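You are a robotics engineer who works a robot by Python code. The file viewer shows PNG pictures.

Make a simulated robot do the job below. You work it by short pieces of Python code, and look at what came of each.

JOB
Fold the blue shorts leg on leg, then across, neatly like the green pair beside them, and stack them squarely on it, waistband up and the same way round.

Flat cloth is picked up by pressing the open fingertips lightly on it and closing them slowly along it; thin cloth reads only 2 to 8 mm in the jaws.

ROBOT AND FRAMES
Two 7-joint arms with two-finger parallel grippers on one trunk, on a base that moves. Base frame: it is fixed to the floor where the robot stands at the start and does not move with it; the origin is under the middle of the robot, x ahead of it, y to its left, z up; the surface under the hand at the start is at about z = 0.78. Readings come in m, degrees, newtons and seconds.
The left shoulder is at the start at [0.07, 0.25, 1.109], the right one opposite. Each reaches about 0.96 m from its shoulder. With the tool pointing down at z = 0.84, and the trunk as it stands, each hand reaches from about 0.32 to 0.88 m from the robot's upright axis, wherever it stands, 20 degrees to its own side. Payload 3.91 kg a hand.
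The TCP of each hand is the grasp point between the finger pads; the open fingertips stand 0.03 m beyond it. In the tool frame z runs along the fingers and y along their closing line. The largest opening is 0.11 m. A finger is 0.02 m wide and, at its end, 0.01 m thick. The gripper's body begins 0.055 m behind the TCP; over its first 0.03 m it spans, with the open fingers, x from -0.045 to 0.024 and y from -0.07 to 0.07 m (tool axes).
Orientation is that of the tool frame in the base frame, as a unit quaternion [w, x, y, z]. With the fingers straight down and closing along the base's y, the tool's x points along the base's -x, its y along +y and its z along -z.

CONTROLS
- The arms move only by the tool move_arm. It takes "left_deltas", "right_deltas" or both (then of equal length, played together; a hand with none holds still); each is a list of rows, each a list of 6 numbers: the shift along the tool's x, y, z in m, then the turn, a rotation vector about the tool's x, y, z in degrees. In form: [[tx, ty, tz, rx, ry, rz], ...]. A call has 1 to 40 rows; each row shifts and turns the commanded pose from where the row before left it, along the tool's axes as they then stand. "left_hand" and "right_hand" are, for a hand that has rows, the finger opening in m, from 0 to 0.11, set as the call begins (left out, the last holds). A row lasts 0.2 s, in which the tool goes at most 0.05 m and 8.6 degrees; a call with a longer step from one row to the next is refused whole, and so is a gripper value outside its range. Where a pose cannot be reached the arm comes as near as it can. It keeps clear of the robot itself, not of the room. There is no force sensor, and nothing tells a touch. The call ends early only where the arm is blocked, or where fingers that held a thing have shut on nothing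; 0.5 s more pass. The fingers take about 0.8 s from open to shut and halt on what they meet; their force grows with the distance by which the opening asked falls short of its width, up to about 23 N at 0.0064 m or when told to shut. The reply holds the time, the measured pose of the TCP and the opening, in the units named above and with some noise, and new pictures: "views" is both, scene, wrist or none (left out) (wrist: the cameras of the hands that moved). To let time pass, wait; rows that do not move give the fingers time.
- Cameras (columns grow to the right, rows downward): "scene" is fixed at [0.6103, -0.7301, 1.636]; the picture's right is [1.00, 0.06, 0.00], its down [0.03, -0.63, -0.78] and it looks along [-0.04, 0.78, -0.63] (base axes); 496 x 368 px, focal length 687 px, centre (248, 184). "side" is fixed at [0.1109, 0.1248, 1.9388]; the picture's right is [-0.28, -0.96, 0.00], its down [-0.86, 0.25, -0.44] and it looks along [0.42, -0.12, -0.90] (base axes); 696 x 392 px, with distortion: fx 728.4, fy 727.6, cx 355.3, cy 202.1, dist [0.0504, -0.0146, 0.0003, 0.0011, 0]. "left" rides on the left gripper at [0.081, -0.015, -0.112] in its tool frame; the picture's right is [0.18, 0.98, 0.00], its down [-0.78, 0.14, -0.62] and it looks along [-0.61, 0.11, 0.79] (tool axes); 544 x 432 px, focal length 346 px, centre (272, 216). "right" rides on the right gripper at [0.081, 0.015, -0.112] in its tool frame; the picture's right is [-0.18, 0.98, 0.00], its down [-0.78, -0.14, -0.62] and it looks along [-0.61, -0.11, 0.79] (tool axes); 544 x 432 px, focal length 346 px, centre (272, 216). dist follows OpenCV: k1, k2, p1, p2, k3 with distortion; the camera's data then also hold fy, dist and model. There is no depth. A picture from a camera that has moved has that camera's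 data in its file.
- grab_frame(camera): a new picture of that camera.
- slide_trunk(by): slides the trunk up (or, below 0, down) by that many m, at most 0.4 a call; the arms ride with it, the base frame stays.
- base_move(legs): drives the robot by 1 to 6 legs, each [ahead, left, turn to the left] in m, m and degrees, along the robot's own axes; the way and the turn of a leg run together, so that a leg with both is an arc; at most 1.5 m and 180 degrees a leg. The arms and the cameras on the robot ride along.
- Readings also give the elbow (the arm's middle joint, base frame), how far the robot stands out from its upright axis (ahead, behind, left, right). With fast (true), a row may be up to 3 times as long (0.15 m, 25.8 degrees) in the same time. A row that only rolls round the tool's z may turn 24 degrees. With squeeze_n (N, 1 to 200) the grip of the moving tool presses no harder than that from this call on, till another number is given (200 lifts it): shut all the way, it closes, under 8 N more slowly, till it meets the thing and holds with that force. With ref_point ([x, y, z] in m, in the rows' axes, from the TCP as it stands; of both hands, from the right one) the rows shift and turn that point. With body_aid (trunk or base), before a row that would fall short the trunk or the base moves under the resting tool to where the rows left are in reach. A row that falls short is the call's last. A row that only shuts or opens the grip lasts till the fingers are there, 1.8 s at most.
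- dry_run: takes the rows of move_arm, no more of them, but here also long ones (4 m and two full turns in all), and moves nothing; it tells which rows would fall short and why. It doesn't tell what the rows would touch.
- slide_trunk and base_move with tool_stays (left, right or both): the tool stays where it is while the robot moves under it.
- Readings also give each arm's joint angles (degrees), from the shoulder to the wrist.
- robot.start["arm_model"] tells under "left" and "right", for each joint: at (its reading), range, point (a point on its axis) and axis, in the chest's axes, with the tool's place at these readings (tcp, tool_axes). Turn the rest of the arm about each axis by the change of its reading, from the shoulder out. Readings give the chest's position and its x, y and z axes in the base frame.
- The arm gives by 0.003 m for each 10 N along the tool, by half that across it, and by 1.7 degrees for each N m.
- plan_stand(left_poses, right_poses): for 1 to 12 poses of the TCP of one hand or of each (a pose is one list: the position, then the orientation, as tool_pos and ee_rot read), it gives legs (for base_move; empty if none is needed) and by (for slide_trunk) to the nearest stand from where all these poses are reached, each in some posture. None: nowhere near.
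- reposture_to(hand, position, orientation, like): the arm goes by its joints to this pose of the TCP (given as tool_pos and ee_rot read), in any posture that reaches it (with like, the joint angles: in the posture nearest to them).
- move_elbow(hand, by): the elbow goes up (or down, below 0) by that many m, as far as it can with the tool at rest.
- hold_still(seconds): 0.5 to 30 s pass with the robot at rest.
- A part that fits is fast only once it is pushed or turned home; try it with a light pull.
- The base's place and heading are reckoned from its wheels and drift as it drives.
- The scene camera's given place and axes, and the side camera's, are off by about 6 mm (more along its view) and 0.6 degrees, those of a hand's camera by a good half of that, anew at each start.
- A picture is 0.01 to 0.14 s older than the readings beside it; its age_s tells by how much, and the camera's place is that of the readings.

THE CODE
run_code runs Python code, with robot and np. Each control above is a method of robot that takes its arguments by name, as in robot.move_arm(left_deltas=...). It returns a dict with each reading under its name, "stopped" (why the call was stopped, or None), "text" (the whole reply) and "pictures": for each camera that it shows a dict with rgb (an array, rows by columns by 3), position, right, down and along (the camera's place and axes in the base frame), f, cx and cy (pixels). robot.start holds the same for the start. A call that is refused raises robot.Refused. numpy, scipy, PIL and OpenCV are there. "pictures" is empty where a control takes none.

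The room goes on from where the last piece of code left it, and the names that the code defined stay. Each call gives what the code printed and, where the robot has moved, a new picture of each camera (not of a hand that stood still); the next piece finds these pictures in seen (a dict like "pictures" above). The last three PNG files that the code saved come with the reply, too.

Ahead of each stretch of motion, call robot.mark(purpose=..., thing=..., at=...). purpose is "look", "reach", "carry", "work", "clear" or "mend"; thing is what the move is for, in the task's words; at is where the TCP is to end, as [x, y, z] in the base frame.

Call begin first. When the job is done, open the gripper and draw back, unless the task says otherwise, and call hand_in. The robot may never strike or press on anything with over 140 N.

Request:
begin()

```text
The code runs in /workdir/runs/start0.
clock: 0.0
left_tool_pos: [0.4482, 0.3082, 1.1136]
left_ee_rot: [-0.001, -0.001, 1.0, 0.004]
left_opening: 0.1102
left_joint angles: [134.2, 62.2, -109.9, 119.0, 116.4, -98.2, 55.1]
left_elbow: [0.22, 0.5951, 1.2459]
right_tool_pos: [0.4877, -0.1038, 1.1035]
right_ee_rot: [-0.001, 0.0, 1.0, 0.001]
right_opening: 0.1102
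right_joint angles: [112.6, 34.2, -88.1, 109.8, -67.4, 97.0, -102.6]
right_elbow: [0.386, -0.4579, 1.2411]
trunk travel left (down, up): [-0.544, 0.396]
robot x, y, heading: [-0.003, 0.0016, -0.2]
stands out: [0.54, 0.29, 0.67, 0.53]
chest position: [0.0038, 0.0008, 1.1092]
chest axes: [[1.0, 0.0, -0.0034], [0.0, 1.0, -0.0007], [0.0034, 0.0007, 1.0]]
at 0 s; pictures: scene, right, left, side
```

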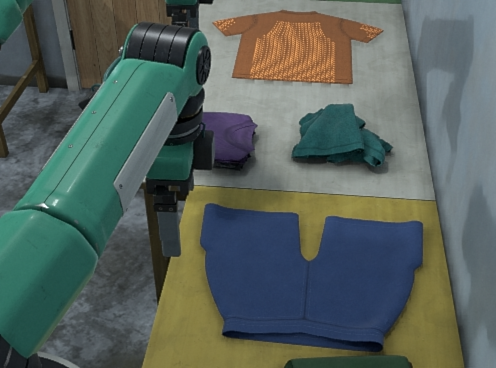

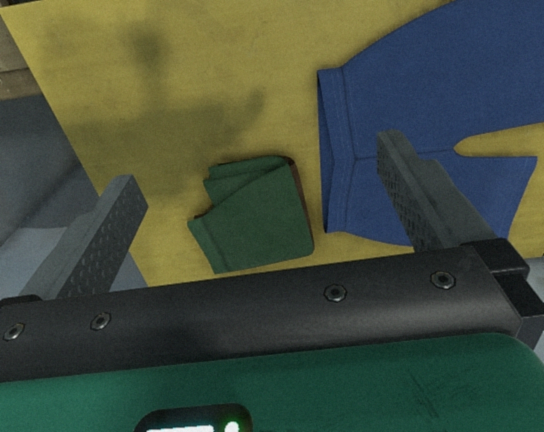

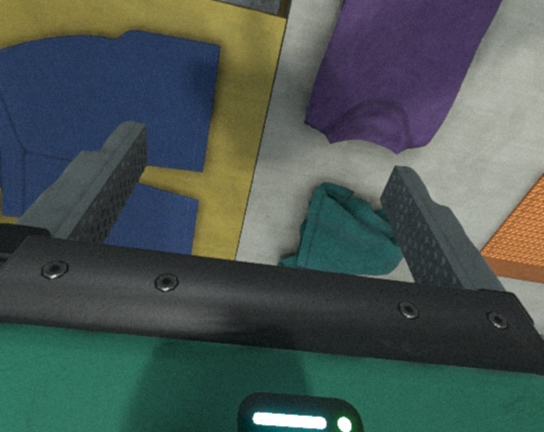

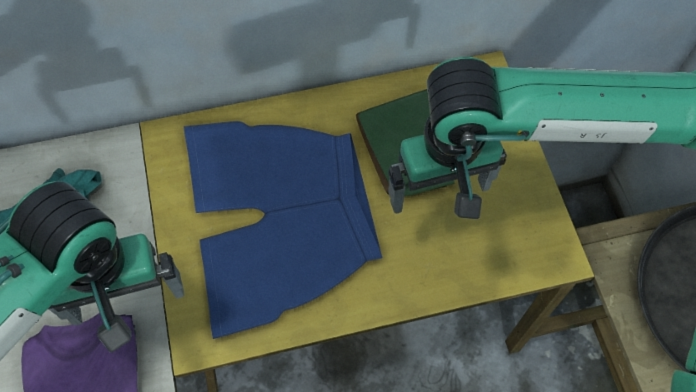

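```python
import numpy as np, cv2
from PIL import Image
S=robot.start
print(S.keys())
for k,p in S['pictures'].items():
    print(k,{a:(b if a!='rgb' else b.shape) for a,b in p.items()})
def save(p,name,sc=2,crop=None):
    im=p['rgb'] if isinstance(p,dict) else p
    im=Image.fromarray(np.asarray(im,dtype=np.uint8))
    if crop: im=im.crop(crop)
    im=im.resize((im.width*sc,im.height*sc),Image.BICUBIC)
    im.save(name)
P0=S['pictures']
save(P0['right'],'r.png',3)
save(P0['side'],'s.png',3,(150,60,600,392))
save(P0['scene'],'c.png',4,(150,170,496,368))
print(S['arm_model'])
```

```text
dict_keys(['stopped', 'text', 'clock', 'left_tool_pos', 'left_ee_rot', 'left_opening', 'left_joint angles', 'left_elbow', 'right_tool_pos', 'right_ee_rot', 'right_opening', 'right_joint angles', 'right_elbow', 'trunk travel left (down, up)', 'robot x, y, heading', 'stands out', 'chest position', 'chest axes', 'pictures', 'arm_model'])
scene {'position': array([ 0.6103, -0.7301,  1.636 ]), 'right': array([0.9985, 0.0554, 0.    ]), 'down': array([ 0.0349, -0.6287, -0.7769]), 'along': array([-0.043 ,  0.7757, -0.6297]), 'f': 686.7, 'cx': 248.0, 'cy': 184.0, 'age_s': 0.083, 'rgb': (368, 496, 3)}
right {'position': array([ 0.4065, -0.0896,  1.2151]), 'right': array([0.1778, 0.984 , 0.0034]), 'down': array([ 0.777 , -0.1424,  0.6131]), 'along': array([ 0.6038, -0.1064, -0.79  ]), 'f': 345.9, 'cx': 272.0, 'cy': 216.0, 'age_s': 0.097, 'rgb': (432, 544, 3)}
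left {'position': array([0.3676, 0.2928, 1.2261]), 'right': array([-0.18  ,  0.9836,  0.0109]), 'down': array([0.7767, 0.1353, 0.6152]), 'along': array([ 0.6036,  0.1193, -0.7883]), 'f': 345.9, 'cx': 272.0, 'cy': 216.0, 'age_s': 0.09, 'rgb': (432, 544, 3)}
side {'position': array([0.1109, 0.1248, 1.9388]), 'right': array([-0.2803, -0.9599,  0.    ]), 'down': array([-0.8627,  0.252 , -0.4385]), 'along': array([ 0.4209, -0.1229, -0.8987]), 'f': 728.4, 'cx': 355.3, 'cy': 202.1, 'fy': 727.6, 'dist': array([ 0.0504, -0.0146,  0.0003,  0.0011,  0.    ]), 'model': 'radial', 'age_s': 0.083, 'rgb': (392, 696, 3)}
{'left': {'at': [134.21, 62.2, -109.89, 119.01, 116.44, -98.22, 55.11], 'range': [[-66.0, 170.0], [-23.0, 147.0], [-147.0, 147.0], [2.0, 144.0], [-164.0, 164.0], [-115.0, 115.0], [-172.0, 172.0]], 'point': [[0.0662, 0.1736, 0.0007], [0.0662, 0.2492, 0.0007], [0.1062, 0.3553, 0.04], [0.2161, 0.5942, 0.1383], [0.2971, 0.5092, 0.1636], [0.4396, 0.3047, 0.1982], [0.4399, 0.3053, 0.1432]], 'axis': [[0.0, -1.0, -0.0007], [-0.6998, -0.0005, 0.7144], [-0.3331, -0.8844, -0.327], [0.443, 0.1593, -0.8822], [-0.5663, 0.8126, -0.1376], [-0.8195, -0.5729, -0.0104], [-0.0054, -0.0103, 0.9999]], 'slides': [False, False, False, False, False, False, False], 'tcp': [0.4406, 0.3067, 0.0082], 'tool_axes': [[-1.0, -0.0011, -0.0055], [-0.0012, 0.9999, 0.0103], [0.0054, 0.0103, -0.9999]]}, 'right': {'at': [112.6, 34.21, -88.05, 109.82, -67.38, 97.0, -102.62], 'range': [[-66.0, 170.0], [-23.0, 147.0], [-147.0, 147.0], [2.0, 144.0], [-164.0, 164.0], [-115.0, 115.0], [-172.0, 172.0]], 'point': [[0.0662, -0.1752, 0.0004], [0.0662, -0.2508, 0.0004], [0.1577, -0.3183, 0.0388], [0.3813, -0.4593, 0.1333], [0.4247, -0.3496, 0.156], [0.4791, -0.1061, 0.1878], [0.4794, -0.1059, 0.1328]], 'axis': [[0.0, -1.0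, -0.0007], [0.3874, 0.0007, -0.9219], [0.7624, -0.5625, 0.32], [-0.4048, -0.0288, 0.914], [0.2165, 0.9681, 0.1263], [-0.9758, 0.2187, -0.0044], [0.0053, 0.0035, -1.0]], 'slides': [False, False, False, False, False, False, False], 'tcp': [0.4801, -0.1054, -0.0022], 'tool_axes': [[-1.0, 0.0003, -0.0053], [0.0003, 1.0, 0.0035], [0.0053, 0.0035, -1.0]]}}
at 0 s; pictures: r.png, s.png, c.png
```

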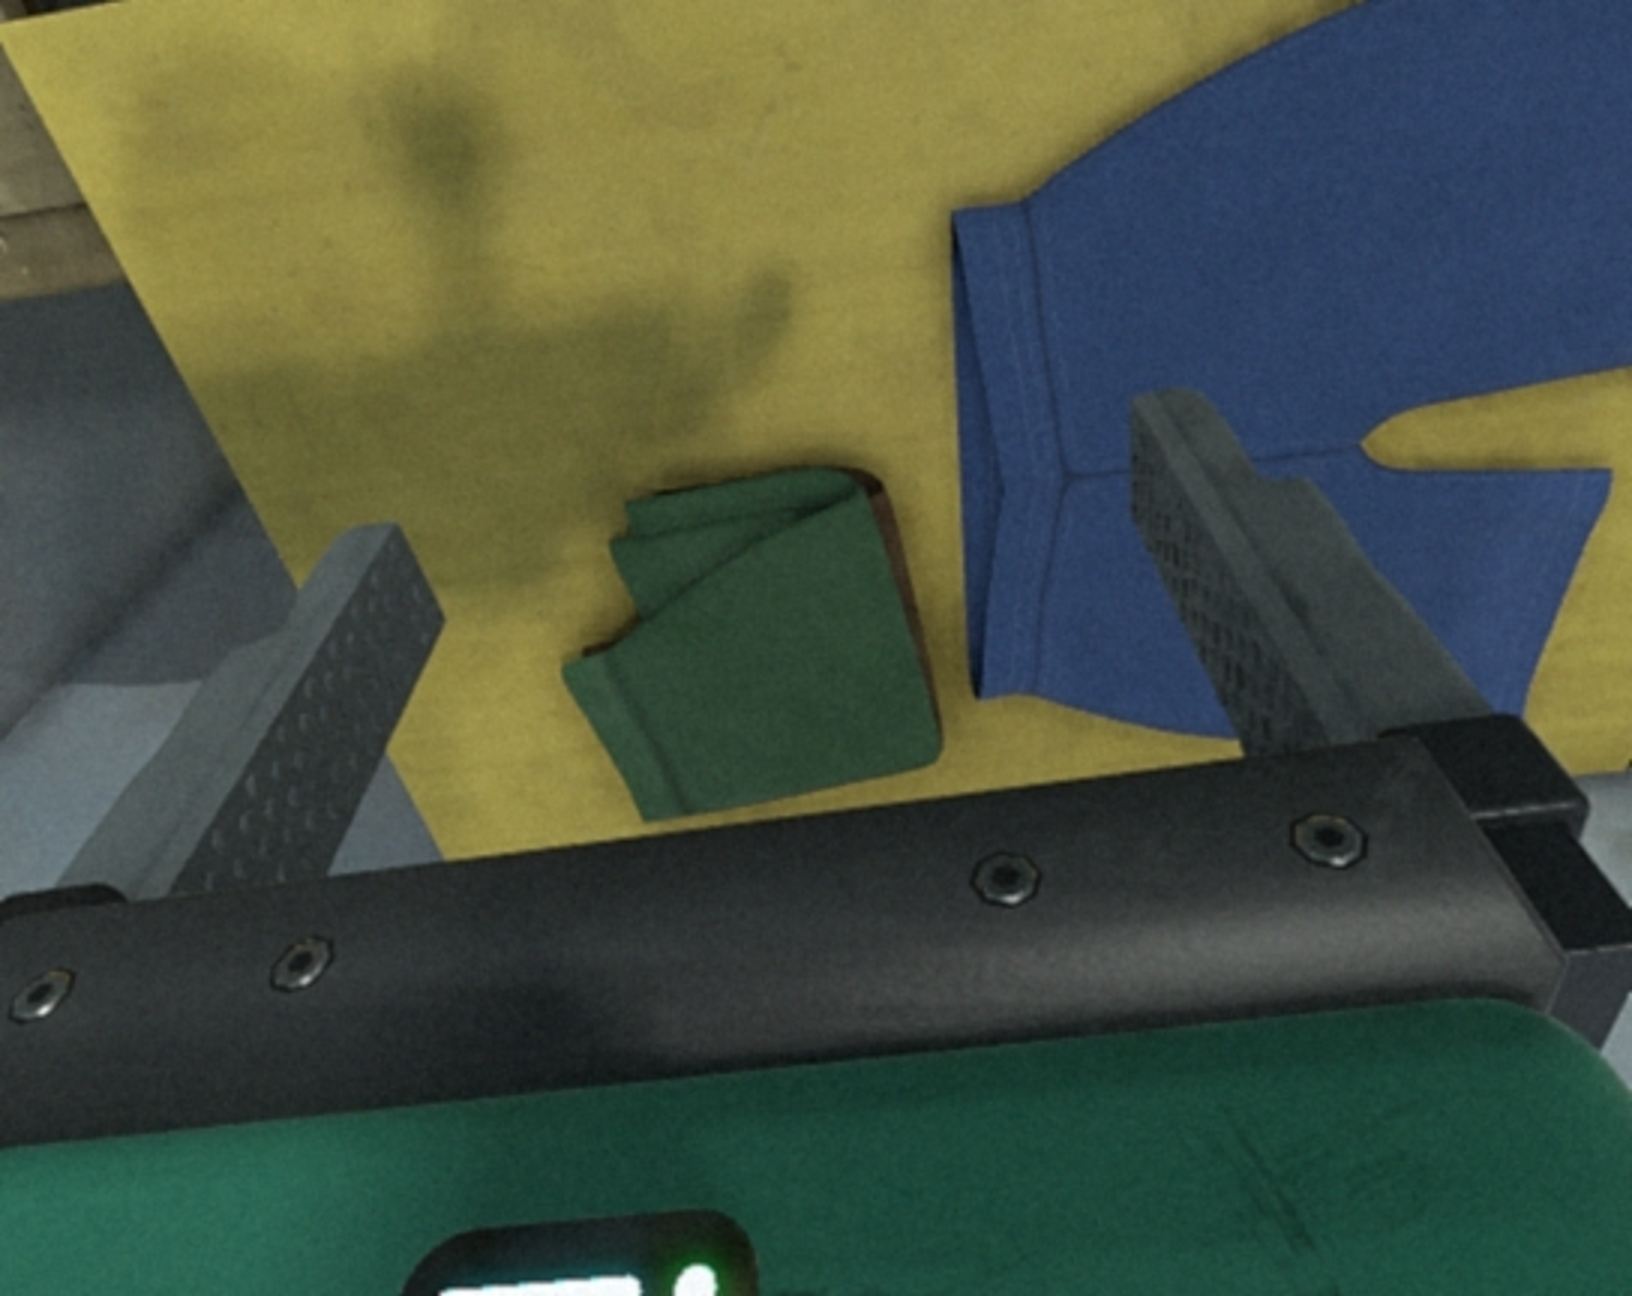

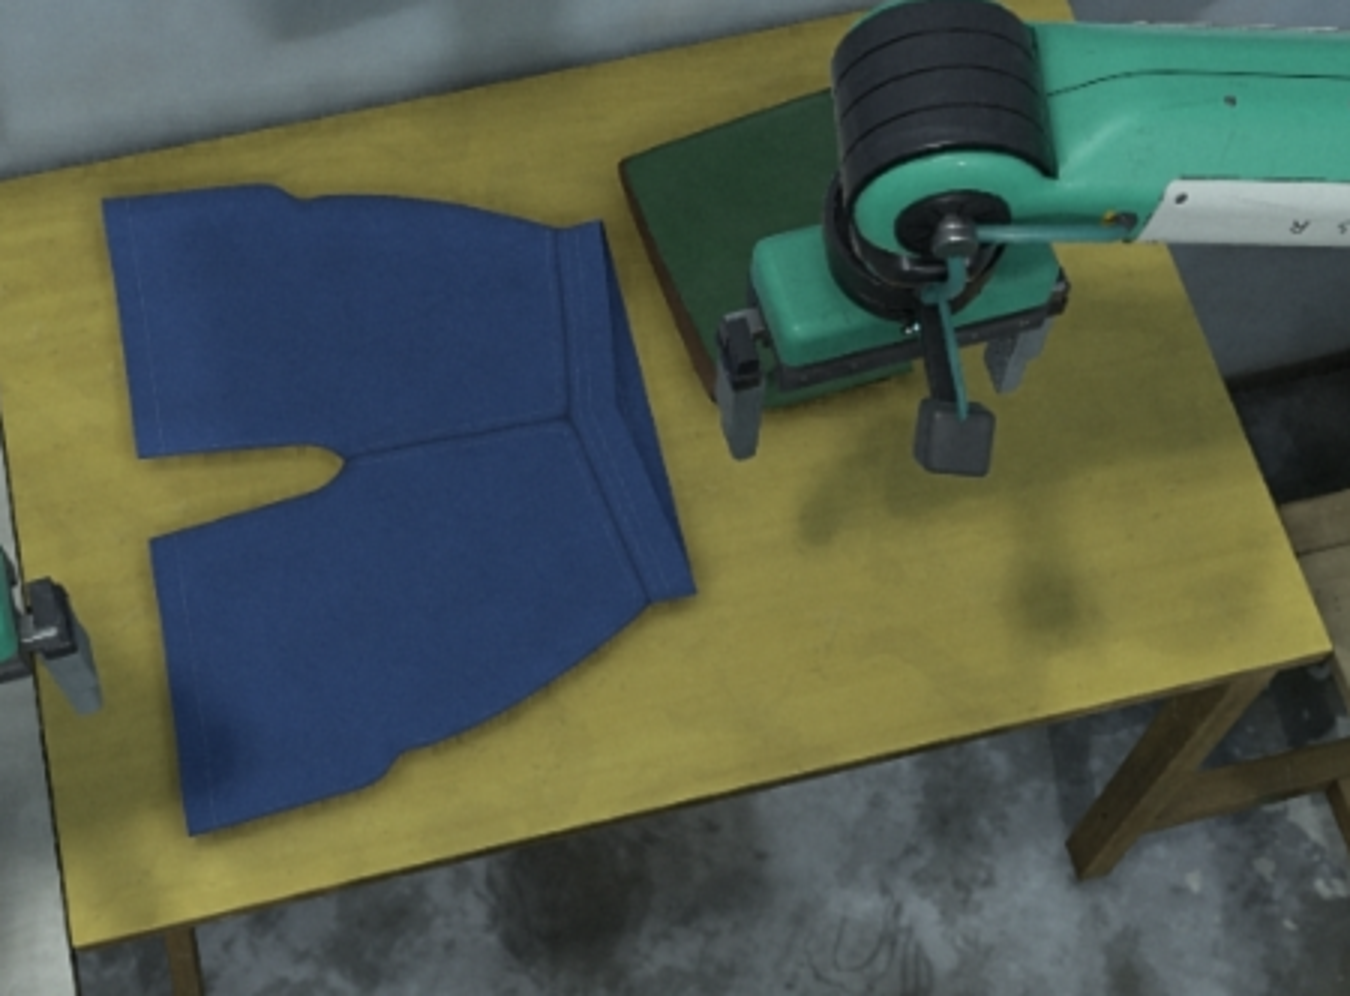

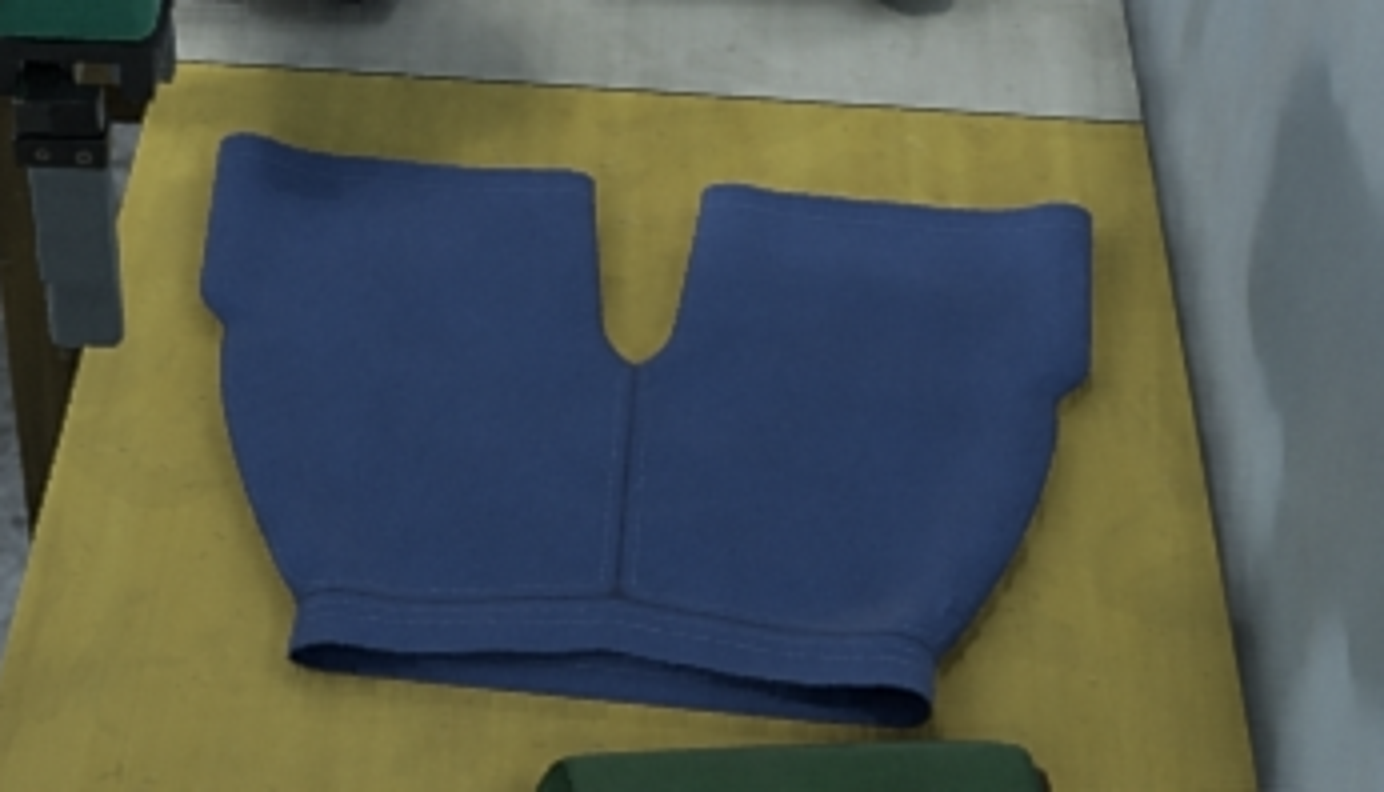

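```python
def proj(p,X):
    X=np.asarray(X,float); d=X-p['position']
    x=d@p['right']; y=d@p['down']; z=d@p['along']
    x=x/z;y=y/z
    if 'dist' in p:
        k1,k2,p1,p2,k3=p['dist']; r2=x*x+y*y; k=1+k1*r2+k2*r2**2+k3*r2**3
        x,y=x*k+2*p1*x*y+p2*(r2+2*x*x), y*k+p1*(r2+2*y*y)+2*p2*x*y
    return np.stack([p['cx']+p['f']*x,p['cy']+p.get('fy',p['f'])*y],-1)
def ray(p,uv):
    x=(uv[0]-p['cx'])/p['f']; y=(uv[1]-p['cy'])/p.get('fy',p['f'])
    if 'dist' in p:
        x,y=cv2.undistortPoints(np.array([[[x,y]]]),np.eye(3),np.array(p['dist']))[0,0]
    d=x*p['right']+y*p['down']+p['along']; return d/np.linalg.norm(d)
def hit(p,uv,z):
    d=ray(p,uv); return p['position']+d*(z-p['position'][2])/d[2]
def tri(*obs):
    A=np.zeros((3,3));b=np.zeros(3)
    for p,uv in obs:
        d=ray(p,uv);M=np.eye(3)-np.outer(d,d);A+=M;b+=M@p['position']
    X=np.linalg.solve(A,b)
    return X.round(4),[ (proj(p,X)-uv).round(1).tolist() for p,uv in obs]
def ortho(p,z=0.785,xr=(0.33,1.0),yr=(-0.55,0.35),res=1500,grid=True,name=None,gain=1.3):
    xs=np.arange(xr[1],xr[0],-1/res); ys=np.arange(yr[1],yr[0],-1/res)
    Y,X=np.meshgrid(ys,xs)
    W=np.stack([X,Y,np.full_like(X,z)],-1)
    uv=proj(p,W).astype(np.float32)
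    uv[((W-p['position'])@p['along'])<=0.01]=-10
    im=cv2.remap(np.asarray(p['rgb'],np.uint8),uv[...,0],uv[...,1],cv2.INTER_CUBIC)
    im=np.clip(im*gain,0,255).astype(np.uint8)
    if grid:
        o=im.copy()
        for x in np.arange(np.ceil(xr[0]*20)/20,xr[1],0.05):
            r=int(round((xr[1]-x)*res)); cv2.line(o,(0,r),(im.shape[1],r),(255,255,255),1); cv2.putText(im,'%.2f'%x,(2,r-2),0,0.45,(255,60,60),1);cv2.putText(o,'%.2f'%x,(2,r-2),0,0.45,(255,60,60),1)
        for y in np.arange(np.ceil(yr[0]*20)/20,yr[1],0.05):
            c=int(round((yr[1]-y)*res)); cv2.line(o,(c,0),(c,im.shape[0]),(255,255,255),1); cv2.putText(im,'%.2f'%y,(c+2,12),0,0.45,(255,60,60),1);cv2.putText(o,'%.2f'%y,(c+2,12),0,0.45,(255,60,60),1)
        im=cv2.addWeighted(im,0.7,o,0.3,0)
    if name: Image.fromarray(im).save(name)
    return im
ortho(P0['side'],name='o1.png');ortho(P0['right'],name='o2.png');ortho(P0['scene'],name='o3.png')
sd=lambda u,v:np.array([150+u/3,60+v/3])-0.33
rt=lambda u,v:np.array([u/3,v/3])-0.33
sc=lambda u,v:np.array([150+u/4,170+v/4])-0.375
print('crotch',tri((P0['side'],sd(347,463)),(P0['right'],rt(1360,446)),(P0['scene'],sc(636,366))))
print('seam/waist',tri((P0['side'],sd(568,417)),(P0['right'],rt(1067,478)),(P0['scene'],sc(620,594))))
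print('waist near',tri((P0['side'],sd(695,594)),(P0['right'],rt(952,212)),(P0['scene'],sc(290,656))))
print('waist far',tri((P0['side'],sd(602,221)),(P0['right'],rt(978,698)),(P0['scene'],sc(933,712))))
print('table corner',tri((P0['side'],sd(1333,652)),(P0['right'],rt(0,42))))
```

```text
crotch (array([0.6721, 0.1229, 0.776 ]), [[1.5, 2.4], [0.9, 1.2], [1.7, -0.5]])
seam/waist (array([ 0.663 , -0.0106,  0.7804]), [[2.3, 2.1], [2.7, 1.6], [1.4, 0.3]])
waist near (array([ 0.5337, -0.0509,  0.7829]), [[3.5, 1.9], [4.5, 2.3], [0.9, 0.3]])
waist far (array([ 0.7822, -0.0656,  0.7885]), [[2.1, 2.1], [1.1, 0.3], [2.5, -1.0]])
table corner (array([ 0.4067, -0.3746,  0.7973]), [[1.3, -2.7], [1.9, -4.3]])
at 0 s; pictures: o1.png, o2.png, o3.png
```

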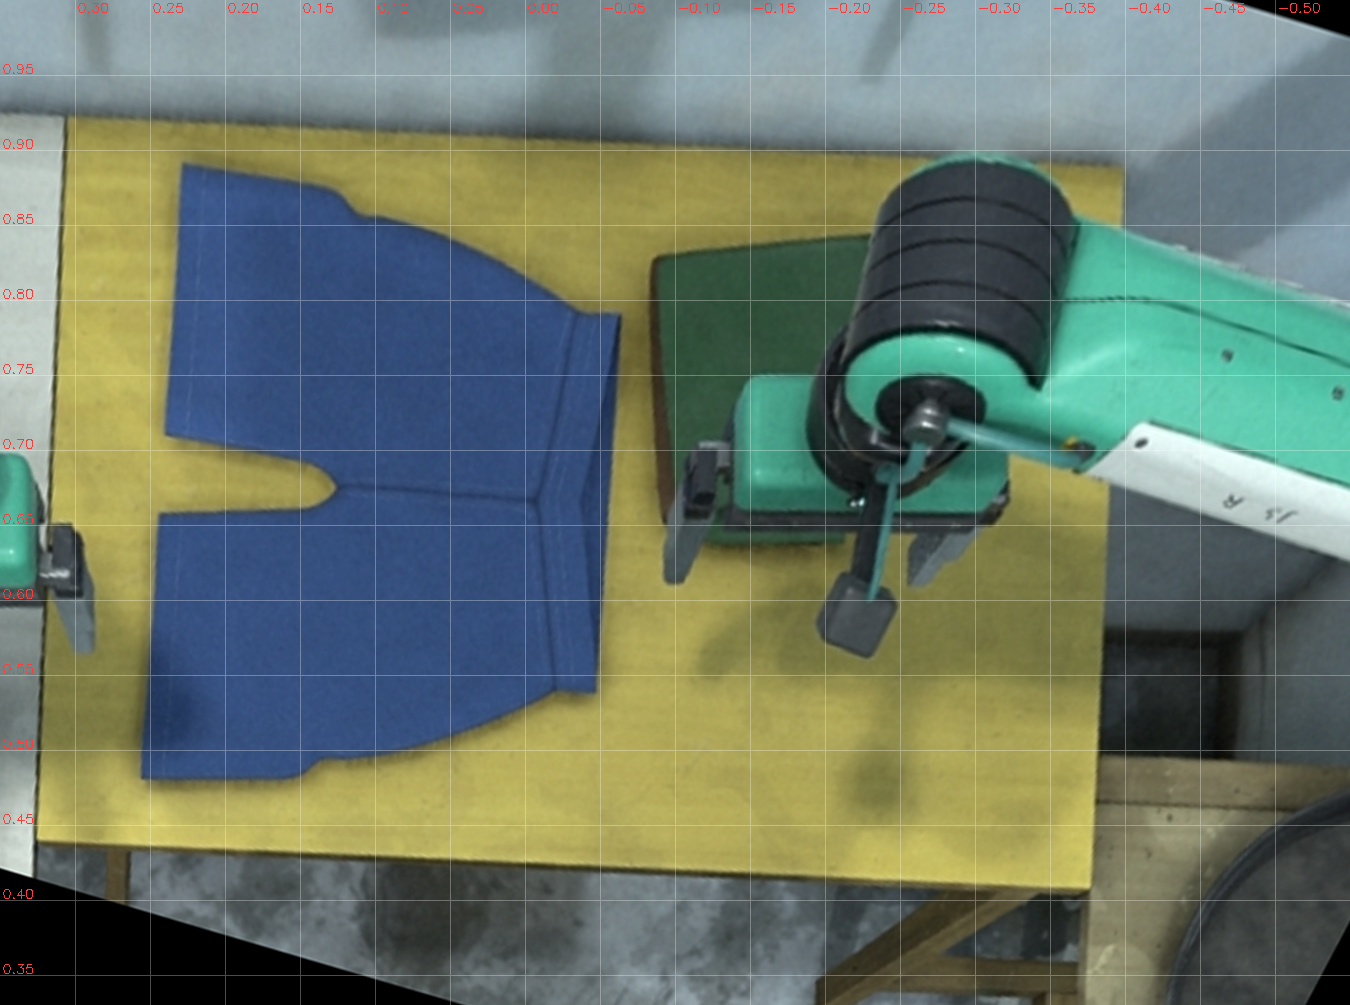

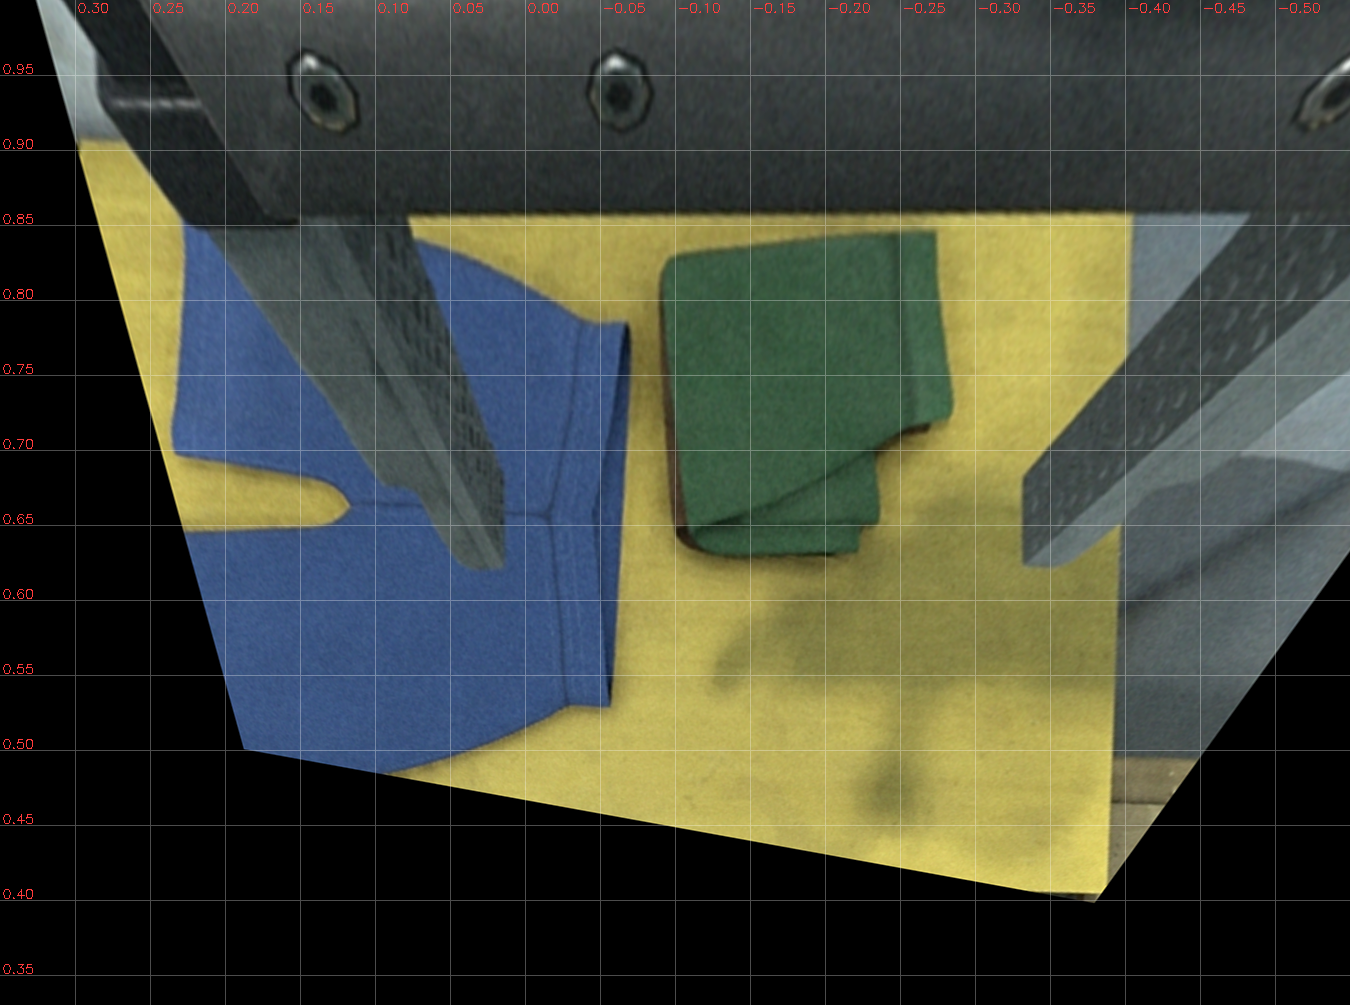

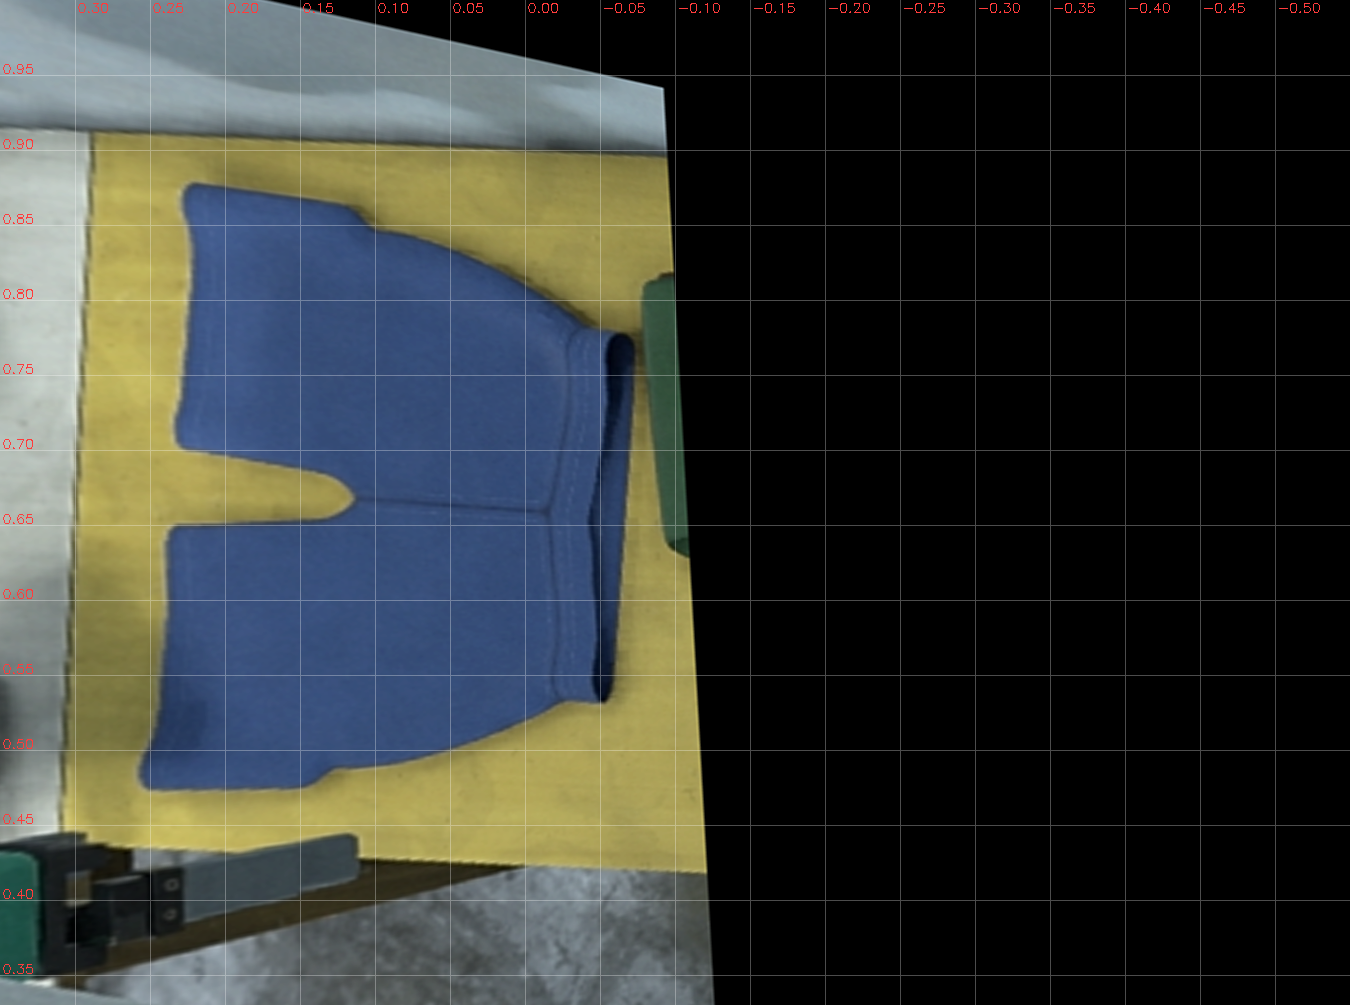

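```python
def grab(cam,n=6):
    ims=[]
    for i in range(n):
        r=robot.grab_frame(camera=cam); p=r['pictures'][cam]; ims.append(p['rgb'].astype(float))
    p=dict(p); p['rgb']=np.clip(np.mean(ims,0),0,255).round().astype(np.uint8); return p
A0={c:grab(c) for c in ['scene','side','left','right']}
def gam(p,g=0.7): return (255*(p['rgb']/255.)**g).astype(np.uint8)
save(gam(A0['right']),'r.png',7,(170,130,350,290))
save(gam(A0['left']),'l.png',4,(0,0,400,290))
ortho(A0['left'],name='o1.png',yr=(-0.1,0.7))
r=robot.grab_frame(camera='side'); print(r['text'])
```

```text
taken
at 0 s; pictures: r.png, l.png, o1.png
```

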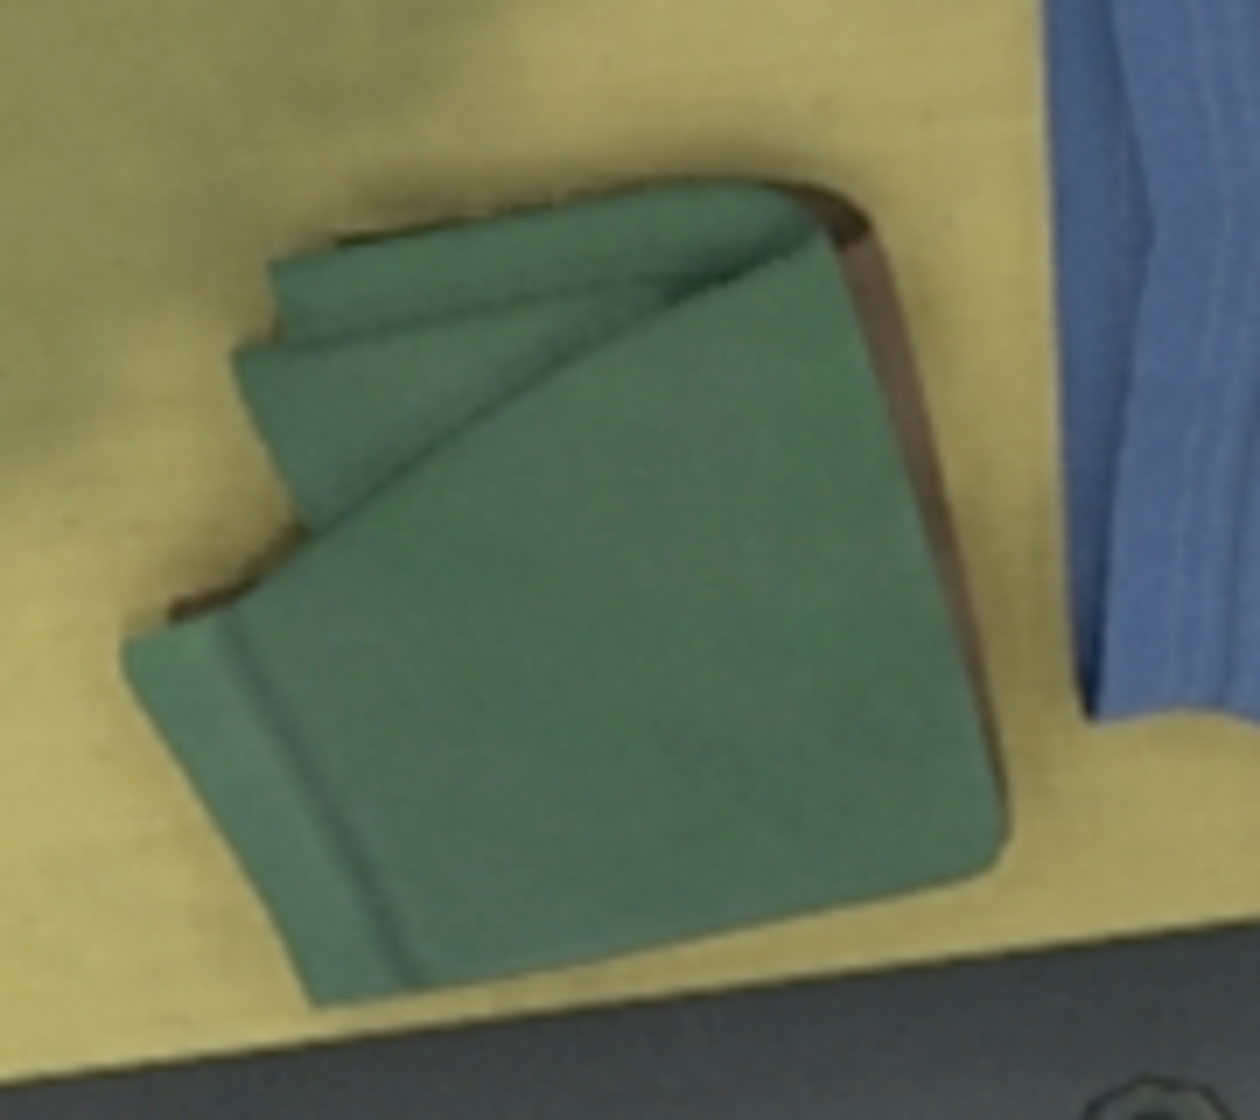

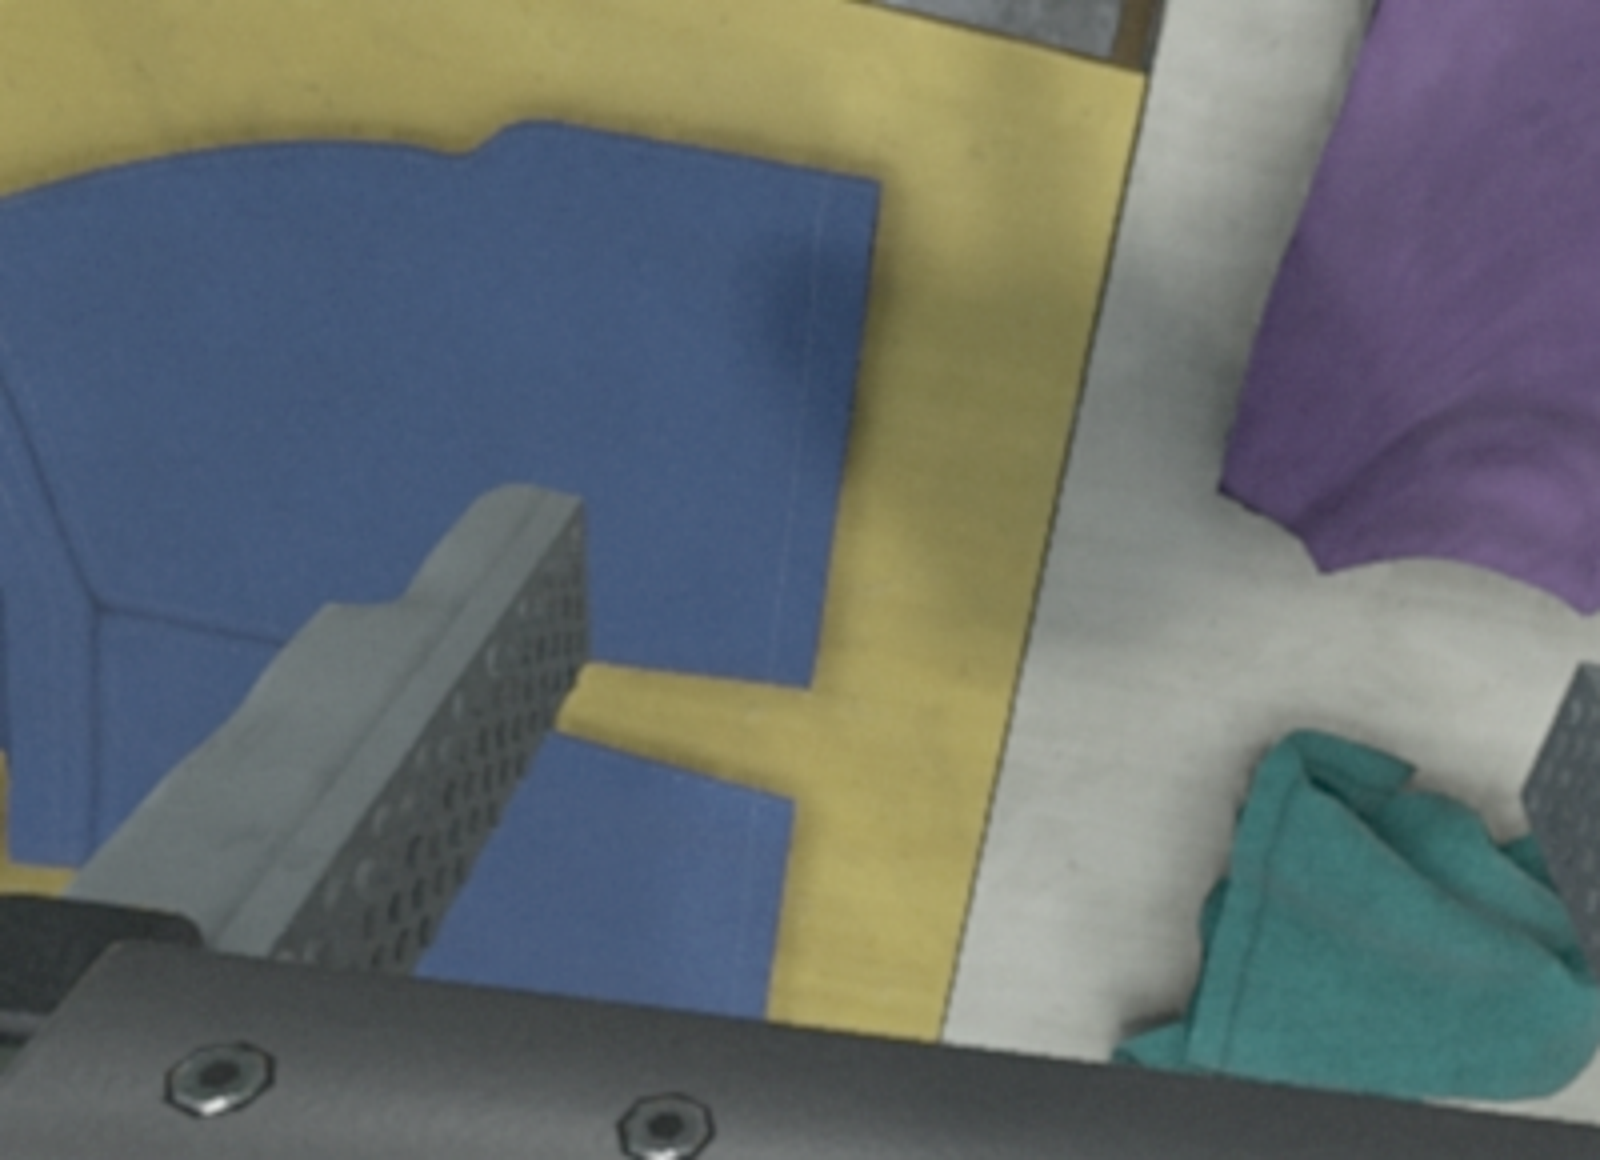

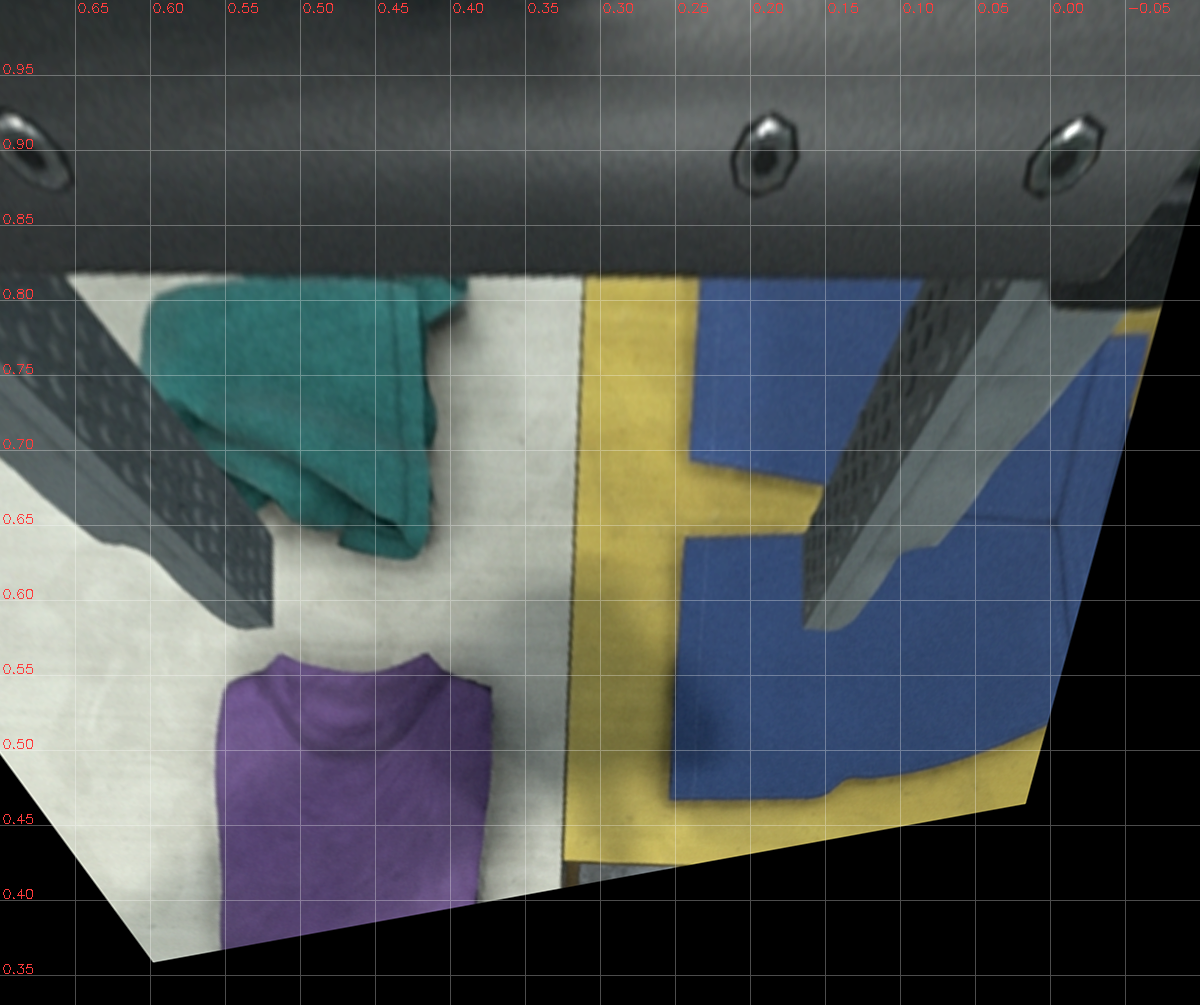

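```python
from scipy.spatial.transform import Rotation as Rot, Slerp
from scipy.optimize import least_squares
lf=lambda u,v:np.array([u/4,v/4])-0.375
obs={'crotch':dict(side=sd(347,463),right=rt(1360,446),scene=sc(636,366)),
'seam':dict(side=sd(568,417),right=rt(1067,478),scene=sc(620,594),left=lf(98,606)),
'wn':dict(side=sd(695,594),right=rt(952,212),scene=sc(290,656)),
'wf':dict(side=sd(602,221),right=rt(978,698),scene=sc(933,708),left=lf(8,862)),
'hno':dict(side=sd(190,835),left=lf(880,182),scene=sc(220,147)),
'hni':dict(side=sd(150,540),left=lf(812,688),scene=sc(595,185)),
'hfi':dict(side=sd(139,458),left=lf(794,799),right=rt(1612,469),scene=sc(703,195)),
'hfo':dict(side=sd(103,200),scene=sc(1091,216)),
'notchn':dict(side=sd(402,753),left=lf(468,155),scene=sc(223,322)),
'notchf':dict(side=sd(302,198),scene=sc(1057,403)),
}
# table edges: near, left, far, right
lines=[('side','near',sd(75,948)),('side','near',sd(1333,652)),('side','left',sd(75,948)),('side','right',sd(1333,652)),('side','left',sd(0,400)),('side','far',sd(0,183)),('side','far',sd(860,12)),('side','right',sd(1168,248)),
('left','near',lf(1146,73)),('left','near',lf(845,0)),('left','left',lf(1146,73)),('left','left',lf(941,1040)),
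('right','right',rt(0,42)),('right','right',rt(445,860)),('right','near',rt(120,0)),('right','far',rt(1600,772)),
('scene','left',sc(178,61)),('scene','left',sc(1141,124)),('scene','far',sc(1143,125)),('scene','far',sc(1257,790)),('scene','near',sc(0,685)),('scene','near',sc(145,122))]
cams=['side','scene','left','right']
def adj(p,c):
    q=dict(p); Rm=np.stack([p['right'],p['down'],p['along']],1)
    q['position']=p['position']+Rm@c[:3]; Rm=Rm@Rot.from_rotvec(c[3:]).as_matrix()
    q['right'],q['down'],q['along']=Rm.T; return q
names=list(obs)
def res(v):
    C={c:adj(A0[c],v[6*i:6*i+6]) for i,c in enumerate(cams)}; r=[]
    for i,c in enumerate(cams):
        k=1 if i<2 else 0.6
        r+=list(v[6*i:6*i+3]/(np.array([.0035,.0035,.006])*(1 if i<2 else 0.85)))+list(v[6*i+3:6*i+6]/np.radians(0.35*k+0.05))
    zt,th,xn,xf,yl,yr=v[24:30]; ex=np.array([np.cos(th),np.sin(th),0]);ey=np.array([-np.sin(th),np.cos(th),0])
    for c,e,uv in lines:
        X=hit(C[c],uv,zt); r.append({'near':X@ex-xn,'far':X@ex-xf,'left':X@ey-yl,'right':X@ey-yr}[e]/0.0012)
    for j,n in enumerate(names):
        X=v[30+3*j:33+3*j]
        for c,uv in obs[n].items(): r+=list((proj(C[c],X)-uv)/0.7)
    r.append((zt-0.78)/0.004)
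    return np.array(r)
v0=np.r_[np.zeros(24),0.78,-0.04,0.42,0.9,0.33,-0.37,np.concatenate([tri(*[(A0[c],uv) for c,uv in obs[n].items()])[0] for n in names])]
s=least_squares(res,v0,loss='soft_l1'); v=s.x
print(s.cost,np.abs(s.fun).max())
cov=np.linalg.inv(s.jac.T@s.jac)
CORR={c:v[6*i:6*i+6] for i,c in enumerate(cams)}
for c in cams: print(c,(CORR[c][:3]*1000).round(1),np.degrees(CORR[c][3:]).round(2))
print('table',v[24:30].round(4),np.sqrt(np.diag(cov))[24:30].round(4))
PT={n:v[30+3*j:33+3*j] for j,n in enumerate(names)}
for n in names: print(n,PT[n].round(4))
TAB=v[24:30].copy()
```

```text
13.752897171518335 1.7230396057606105
side [ 0.9 -0.1 -0.9] [-0.34  0.19 -0.57]
scene [-1.6 -1.  -3.2] [ 0.13 -0.18 -0.32]
left [-2.8  1.6 -0.3] [-0.02 -0.11 -0.11]
right [ 5.  -1.6  2.5] [ 0.13 -0.05  0.1 ]
table [ 0.7788 -0.037   0.4175  0.8986  0.3374 -0.3694] [0.0034 0.0035 0.0028 0.004  0.0044 0.0048]
crotch [0.6645 0.1216 0.7816]
seam [ 0.6568 -0.0098  0.783 ]
wn [ 0.5286 -0.0506  0.7864]
wf [ 0.7745 -0.0644  0.7932]
hno [0.4691 0.2502 0.7867]
hni [0.6466 0.2402 0.7813]
hfi [0.6971 0.2367 0.7836]
hfo [0.8743 0.2258 0.7875]
notchn [0.4833 0.1325 0.7859]
notchf [0.8448 0.1082 0.7844]
at 0 s; pictures: none, as the robot has not moved
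```

```python
def q2R(q): return Rot.from_quat([q[1],q[2],q[3],q[0]])
def R2q(R): x,y,z,w=R.as_quat(); return [float(w),float(x),float(y),float(z)]
R0=Rot.from_matrix(np.diag([-1.,1,-1]))
def ori(psi,lean=0,roll=0):
    # yaw clockwise psi; lean about closing axis; roll about the finger's width axis
    return Rot.from_euler('z',-psi,degrees=True)*Rot.from_euler('x',roll,degrees=True)*Rot.from_euler('y',-lean,degrees=True)*R0
CMD={h:(np.array(S[h+'_tool_pos'],float),q2R(S[h+'_ee_rot'])) for h in ['left','right']}
def rows_from(start,poses):
    p,R=start; out=[]
    for p2,R2 in poses:
        out.append([float(a) for a in np.r_[R.inv().apply(p2-p),np.degrees((R.inv()*R2).as_rotvec())]]); p,R=p2,R2
    return out
def ease(n):
    t=np.arange(1,n+1)/n; return 0.5*t+0.5*(3*t*t-2*t**3) if n>2 else t
def line(a,b,n,via=None):
    sl=Slerp([0,1],Rot.concatenate([a[1],b[1]])); out=[]
    for t in ease(n):
        p=a[0]*(1-t)+b[0]*t if via is None else (1-t)**2*a[0]+2*t*(1-t)*np.asarray(via)+t*t*b[0]
        out.append((p,sl(min(t,1))))
    return out
LAST=S
def go(left=None,right=None,dry=False,**kw):
    global LAST
    a={}
    if left is not None: a['left_deltas']=rows_from(CMD['left'],left)
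    if right is not None: a['right_deltas']=rows_from(CMD['right'],right)
    if dry:
        r=robot.dry_run(**a); print(r['text']); return r
    r=robot.move_arm(**a,**kw); LAST=r
    for h,ps in (('left',left),('right',right)):
        if ps is not None:
            CMD[h]=ps[-1]
            print(h,'pos',r[h+'_tool_pos'],'err mm',((np.array(r[h+'_tool_pos'])-ps[-1][0])*1000).round(1),'rot err',np.degrees((q2R(r[h+'_ee_rot'])*ps[-1][1].inv()).as_rotvec()).round(2),'open',r[h+'_opening'])
    if r['stopped']: print('STOPPED',r['text'])
    return r
def box(x,y,z): return np.array([[a,b,c] for a in x for b in y for c in z])
def hull(pose,op=0.05,hand='left'):
    s=-0.015 if hand=='left' else 0.015
    a=np.linspace(0,2*np.pi,16)
    parts=dict(tips=box([-.01,.01],[-op/2-.01,op/2+.01],[0.03]),fing=box([-.012,.012],[-op/2-.022,op/2+.022],[-0.01,-0.055]),body=box([-.045,.024],[-.07,.07],[-.055,-.11]),
      wrist=np.array([[.055*np.cos(t),.055*np.sin(t),z] for t in a for z in (-.12,-.24)]),cam=box([.061,.101],[s-.022,s+.022],[-.135,-.095]))
    return {k:pose[0]+pose[1].apply(v) for k,v in parts.items()}
th=TAB[1]; EX=np.array([np.cos(th),np.sin(th),0])
def clear(pose,op=0.05,hand='left'):
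    return {k:(round(float(TAB[3]-(v@EX).max()),3),round(float(v[:,2].min()-ZT),3)) for k,v in hull(pose,op,hand).items()}
ZT=0.779
def tip(p,R,z=None):
    # TCP pose for a fingertip centre p; if z is given, the lowest tip edge is put at z
    p=np.array(p,float)
    if z is not None:
        p=np.array([p[0],p[1],z+0.01*abs(R.apply([1,0,0])[2])])
    return (p-R.apply([0,0,0.03]),R)
U=np.array([0.069,0.9976,0]); W=np.array([0.9976,-0.069,0]); Z=np.array([0,0,1.])
RL=ori(22,27); RR=ori(94,0)
gl=PT['hfo']-0.020*W-0.017*U
gr=PT['wf']+0.022*U-0.017*W
GL=tip(gl,RL,ZT); GR=tip(gr,RR,ZT)
print(GL[0],clear(GL)); print(GR[0],clear(GR,hand='right'))
preL=(GL[0]-RL.apply([0,0,0.05]),RL); preR=(GR[0]+[0,0,0.05],RR)
pl=line(CMD['left'],preL,16,via=[0.70,0.26,1.02]); pr=line(CMD['right'],preR,16,via=[0.70,-0.06,1.03])
go(pl+[GL],pr+[GR],dry=True)
print(robot.plan_stand(left_poses=[list(GL[0])+R2q(RL)],right_poses=[list(GR[0])+R2q(RR)]))
```

```text
[0.84057278 0.2152791  0.8102701 ] {'tips': (0.033, 0.0), 'fing': (0.045, 0.035), 'body': (0.028, 0.069), 'wrist': (0.069, 0.113), 'cam': (0.156, 0.07)}
[ 0.75907578 -0.04126536  0.809     ] {'tips': (0.103, 0.0), 'fing': (0.091, 0.04), 'body': (0.068, 0.085), 'wrist': (0.084, 0.15), 'cam': (0.098, 0.125)}
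every row is in reach
{'stopped': None, 'text': 'legs: [[0.15, 0.0, 0.0]]\nby: 0.0', 'legs': [[0.15, 0.0, 0.0]], 'by': 0.0, 'pictures': {}}
at 0 s; pictures: scene, side
```

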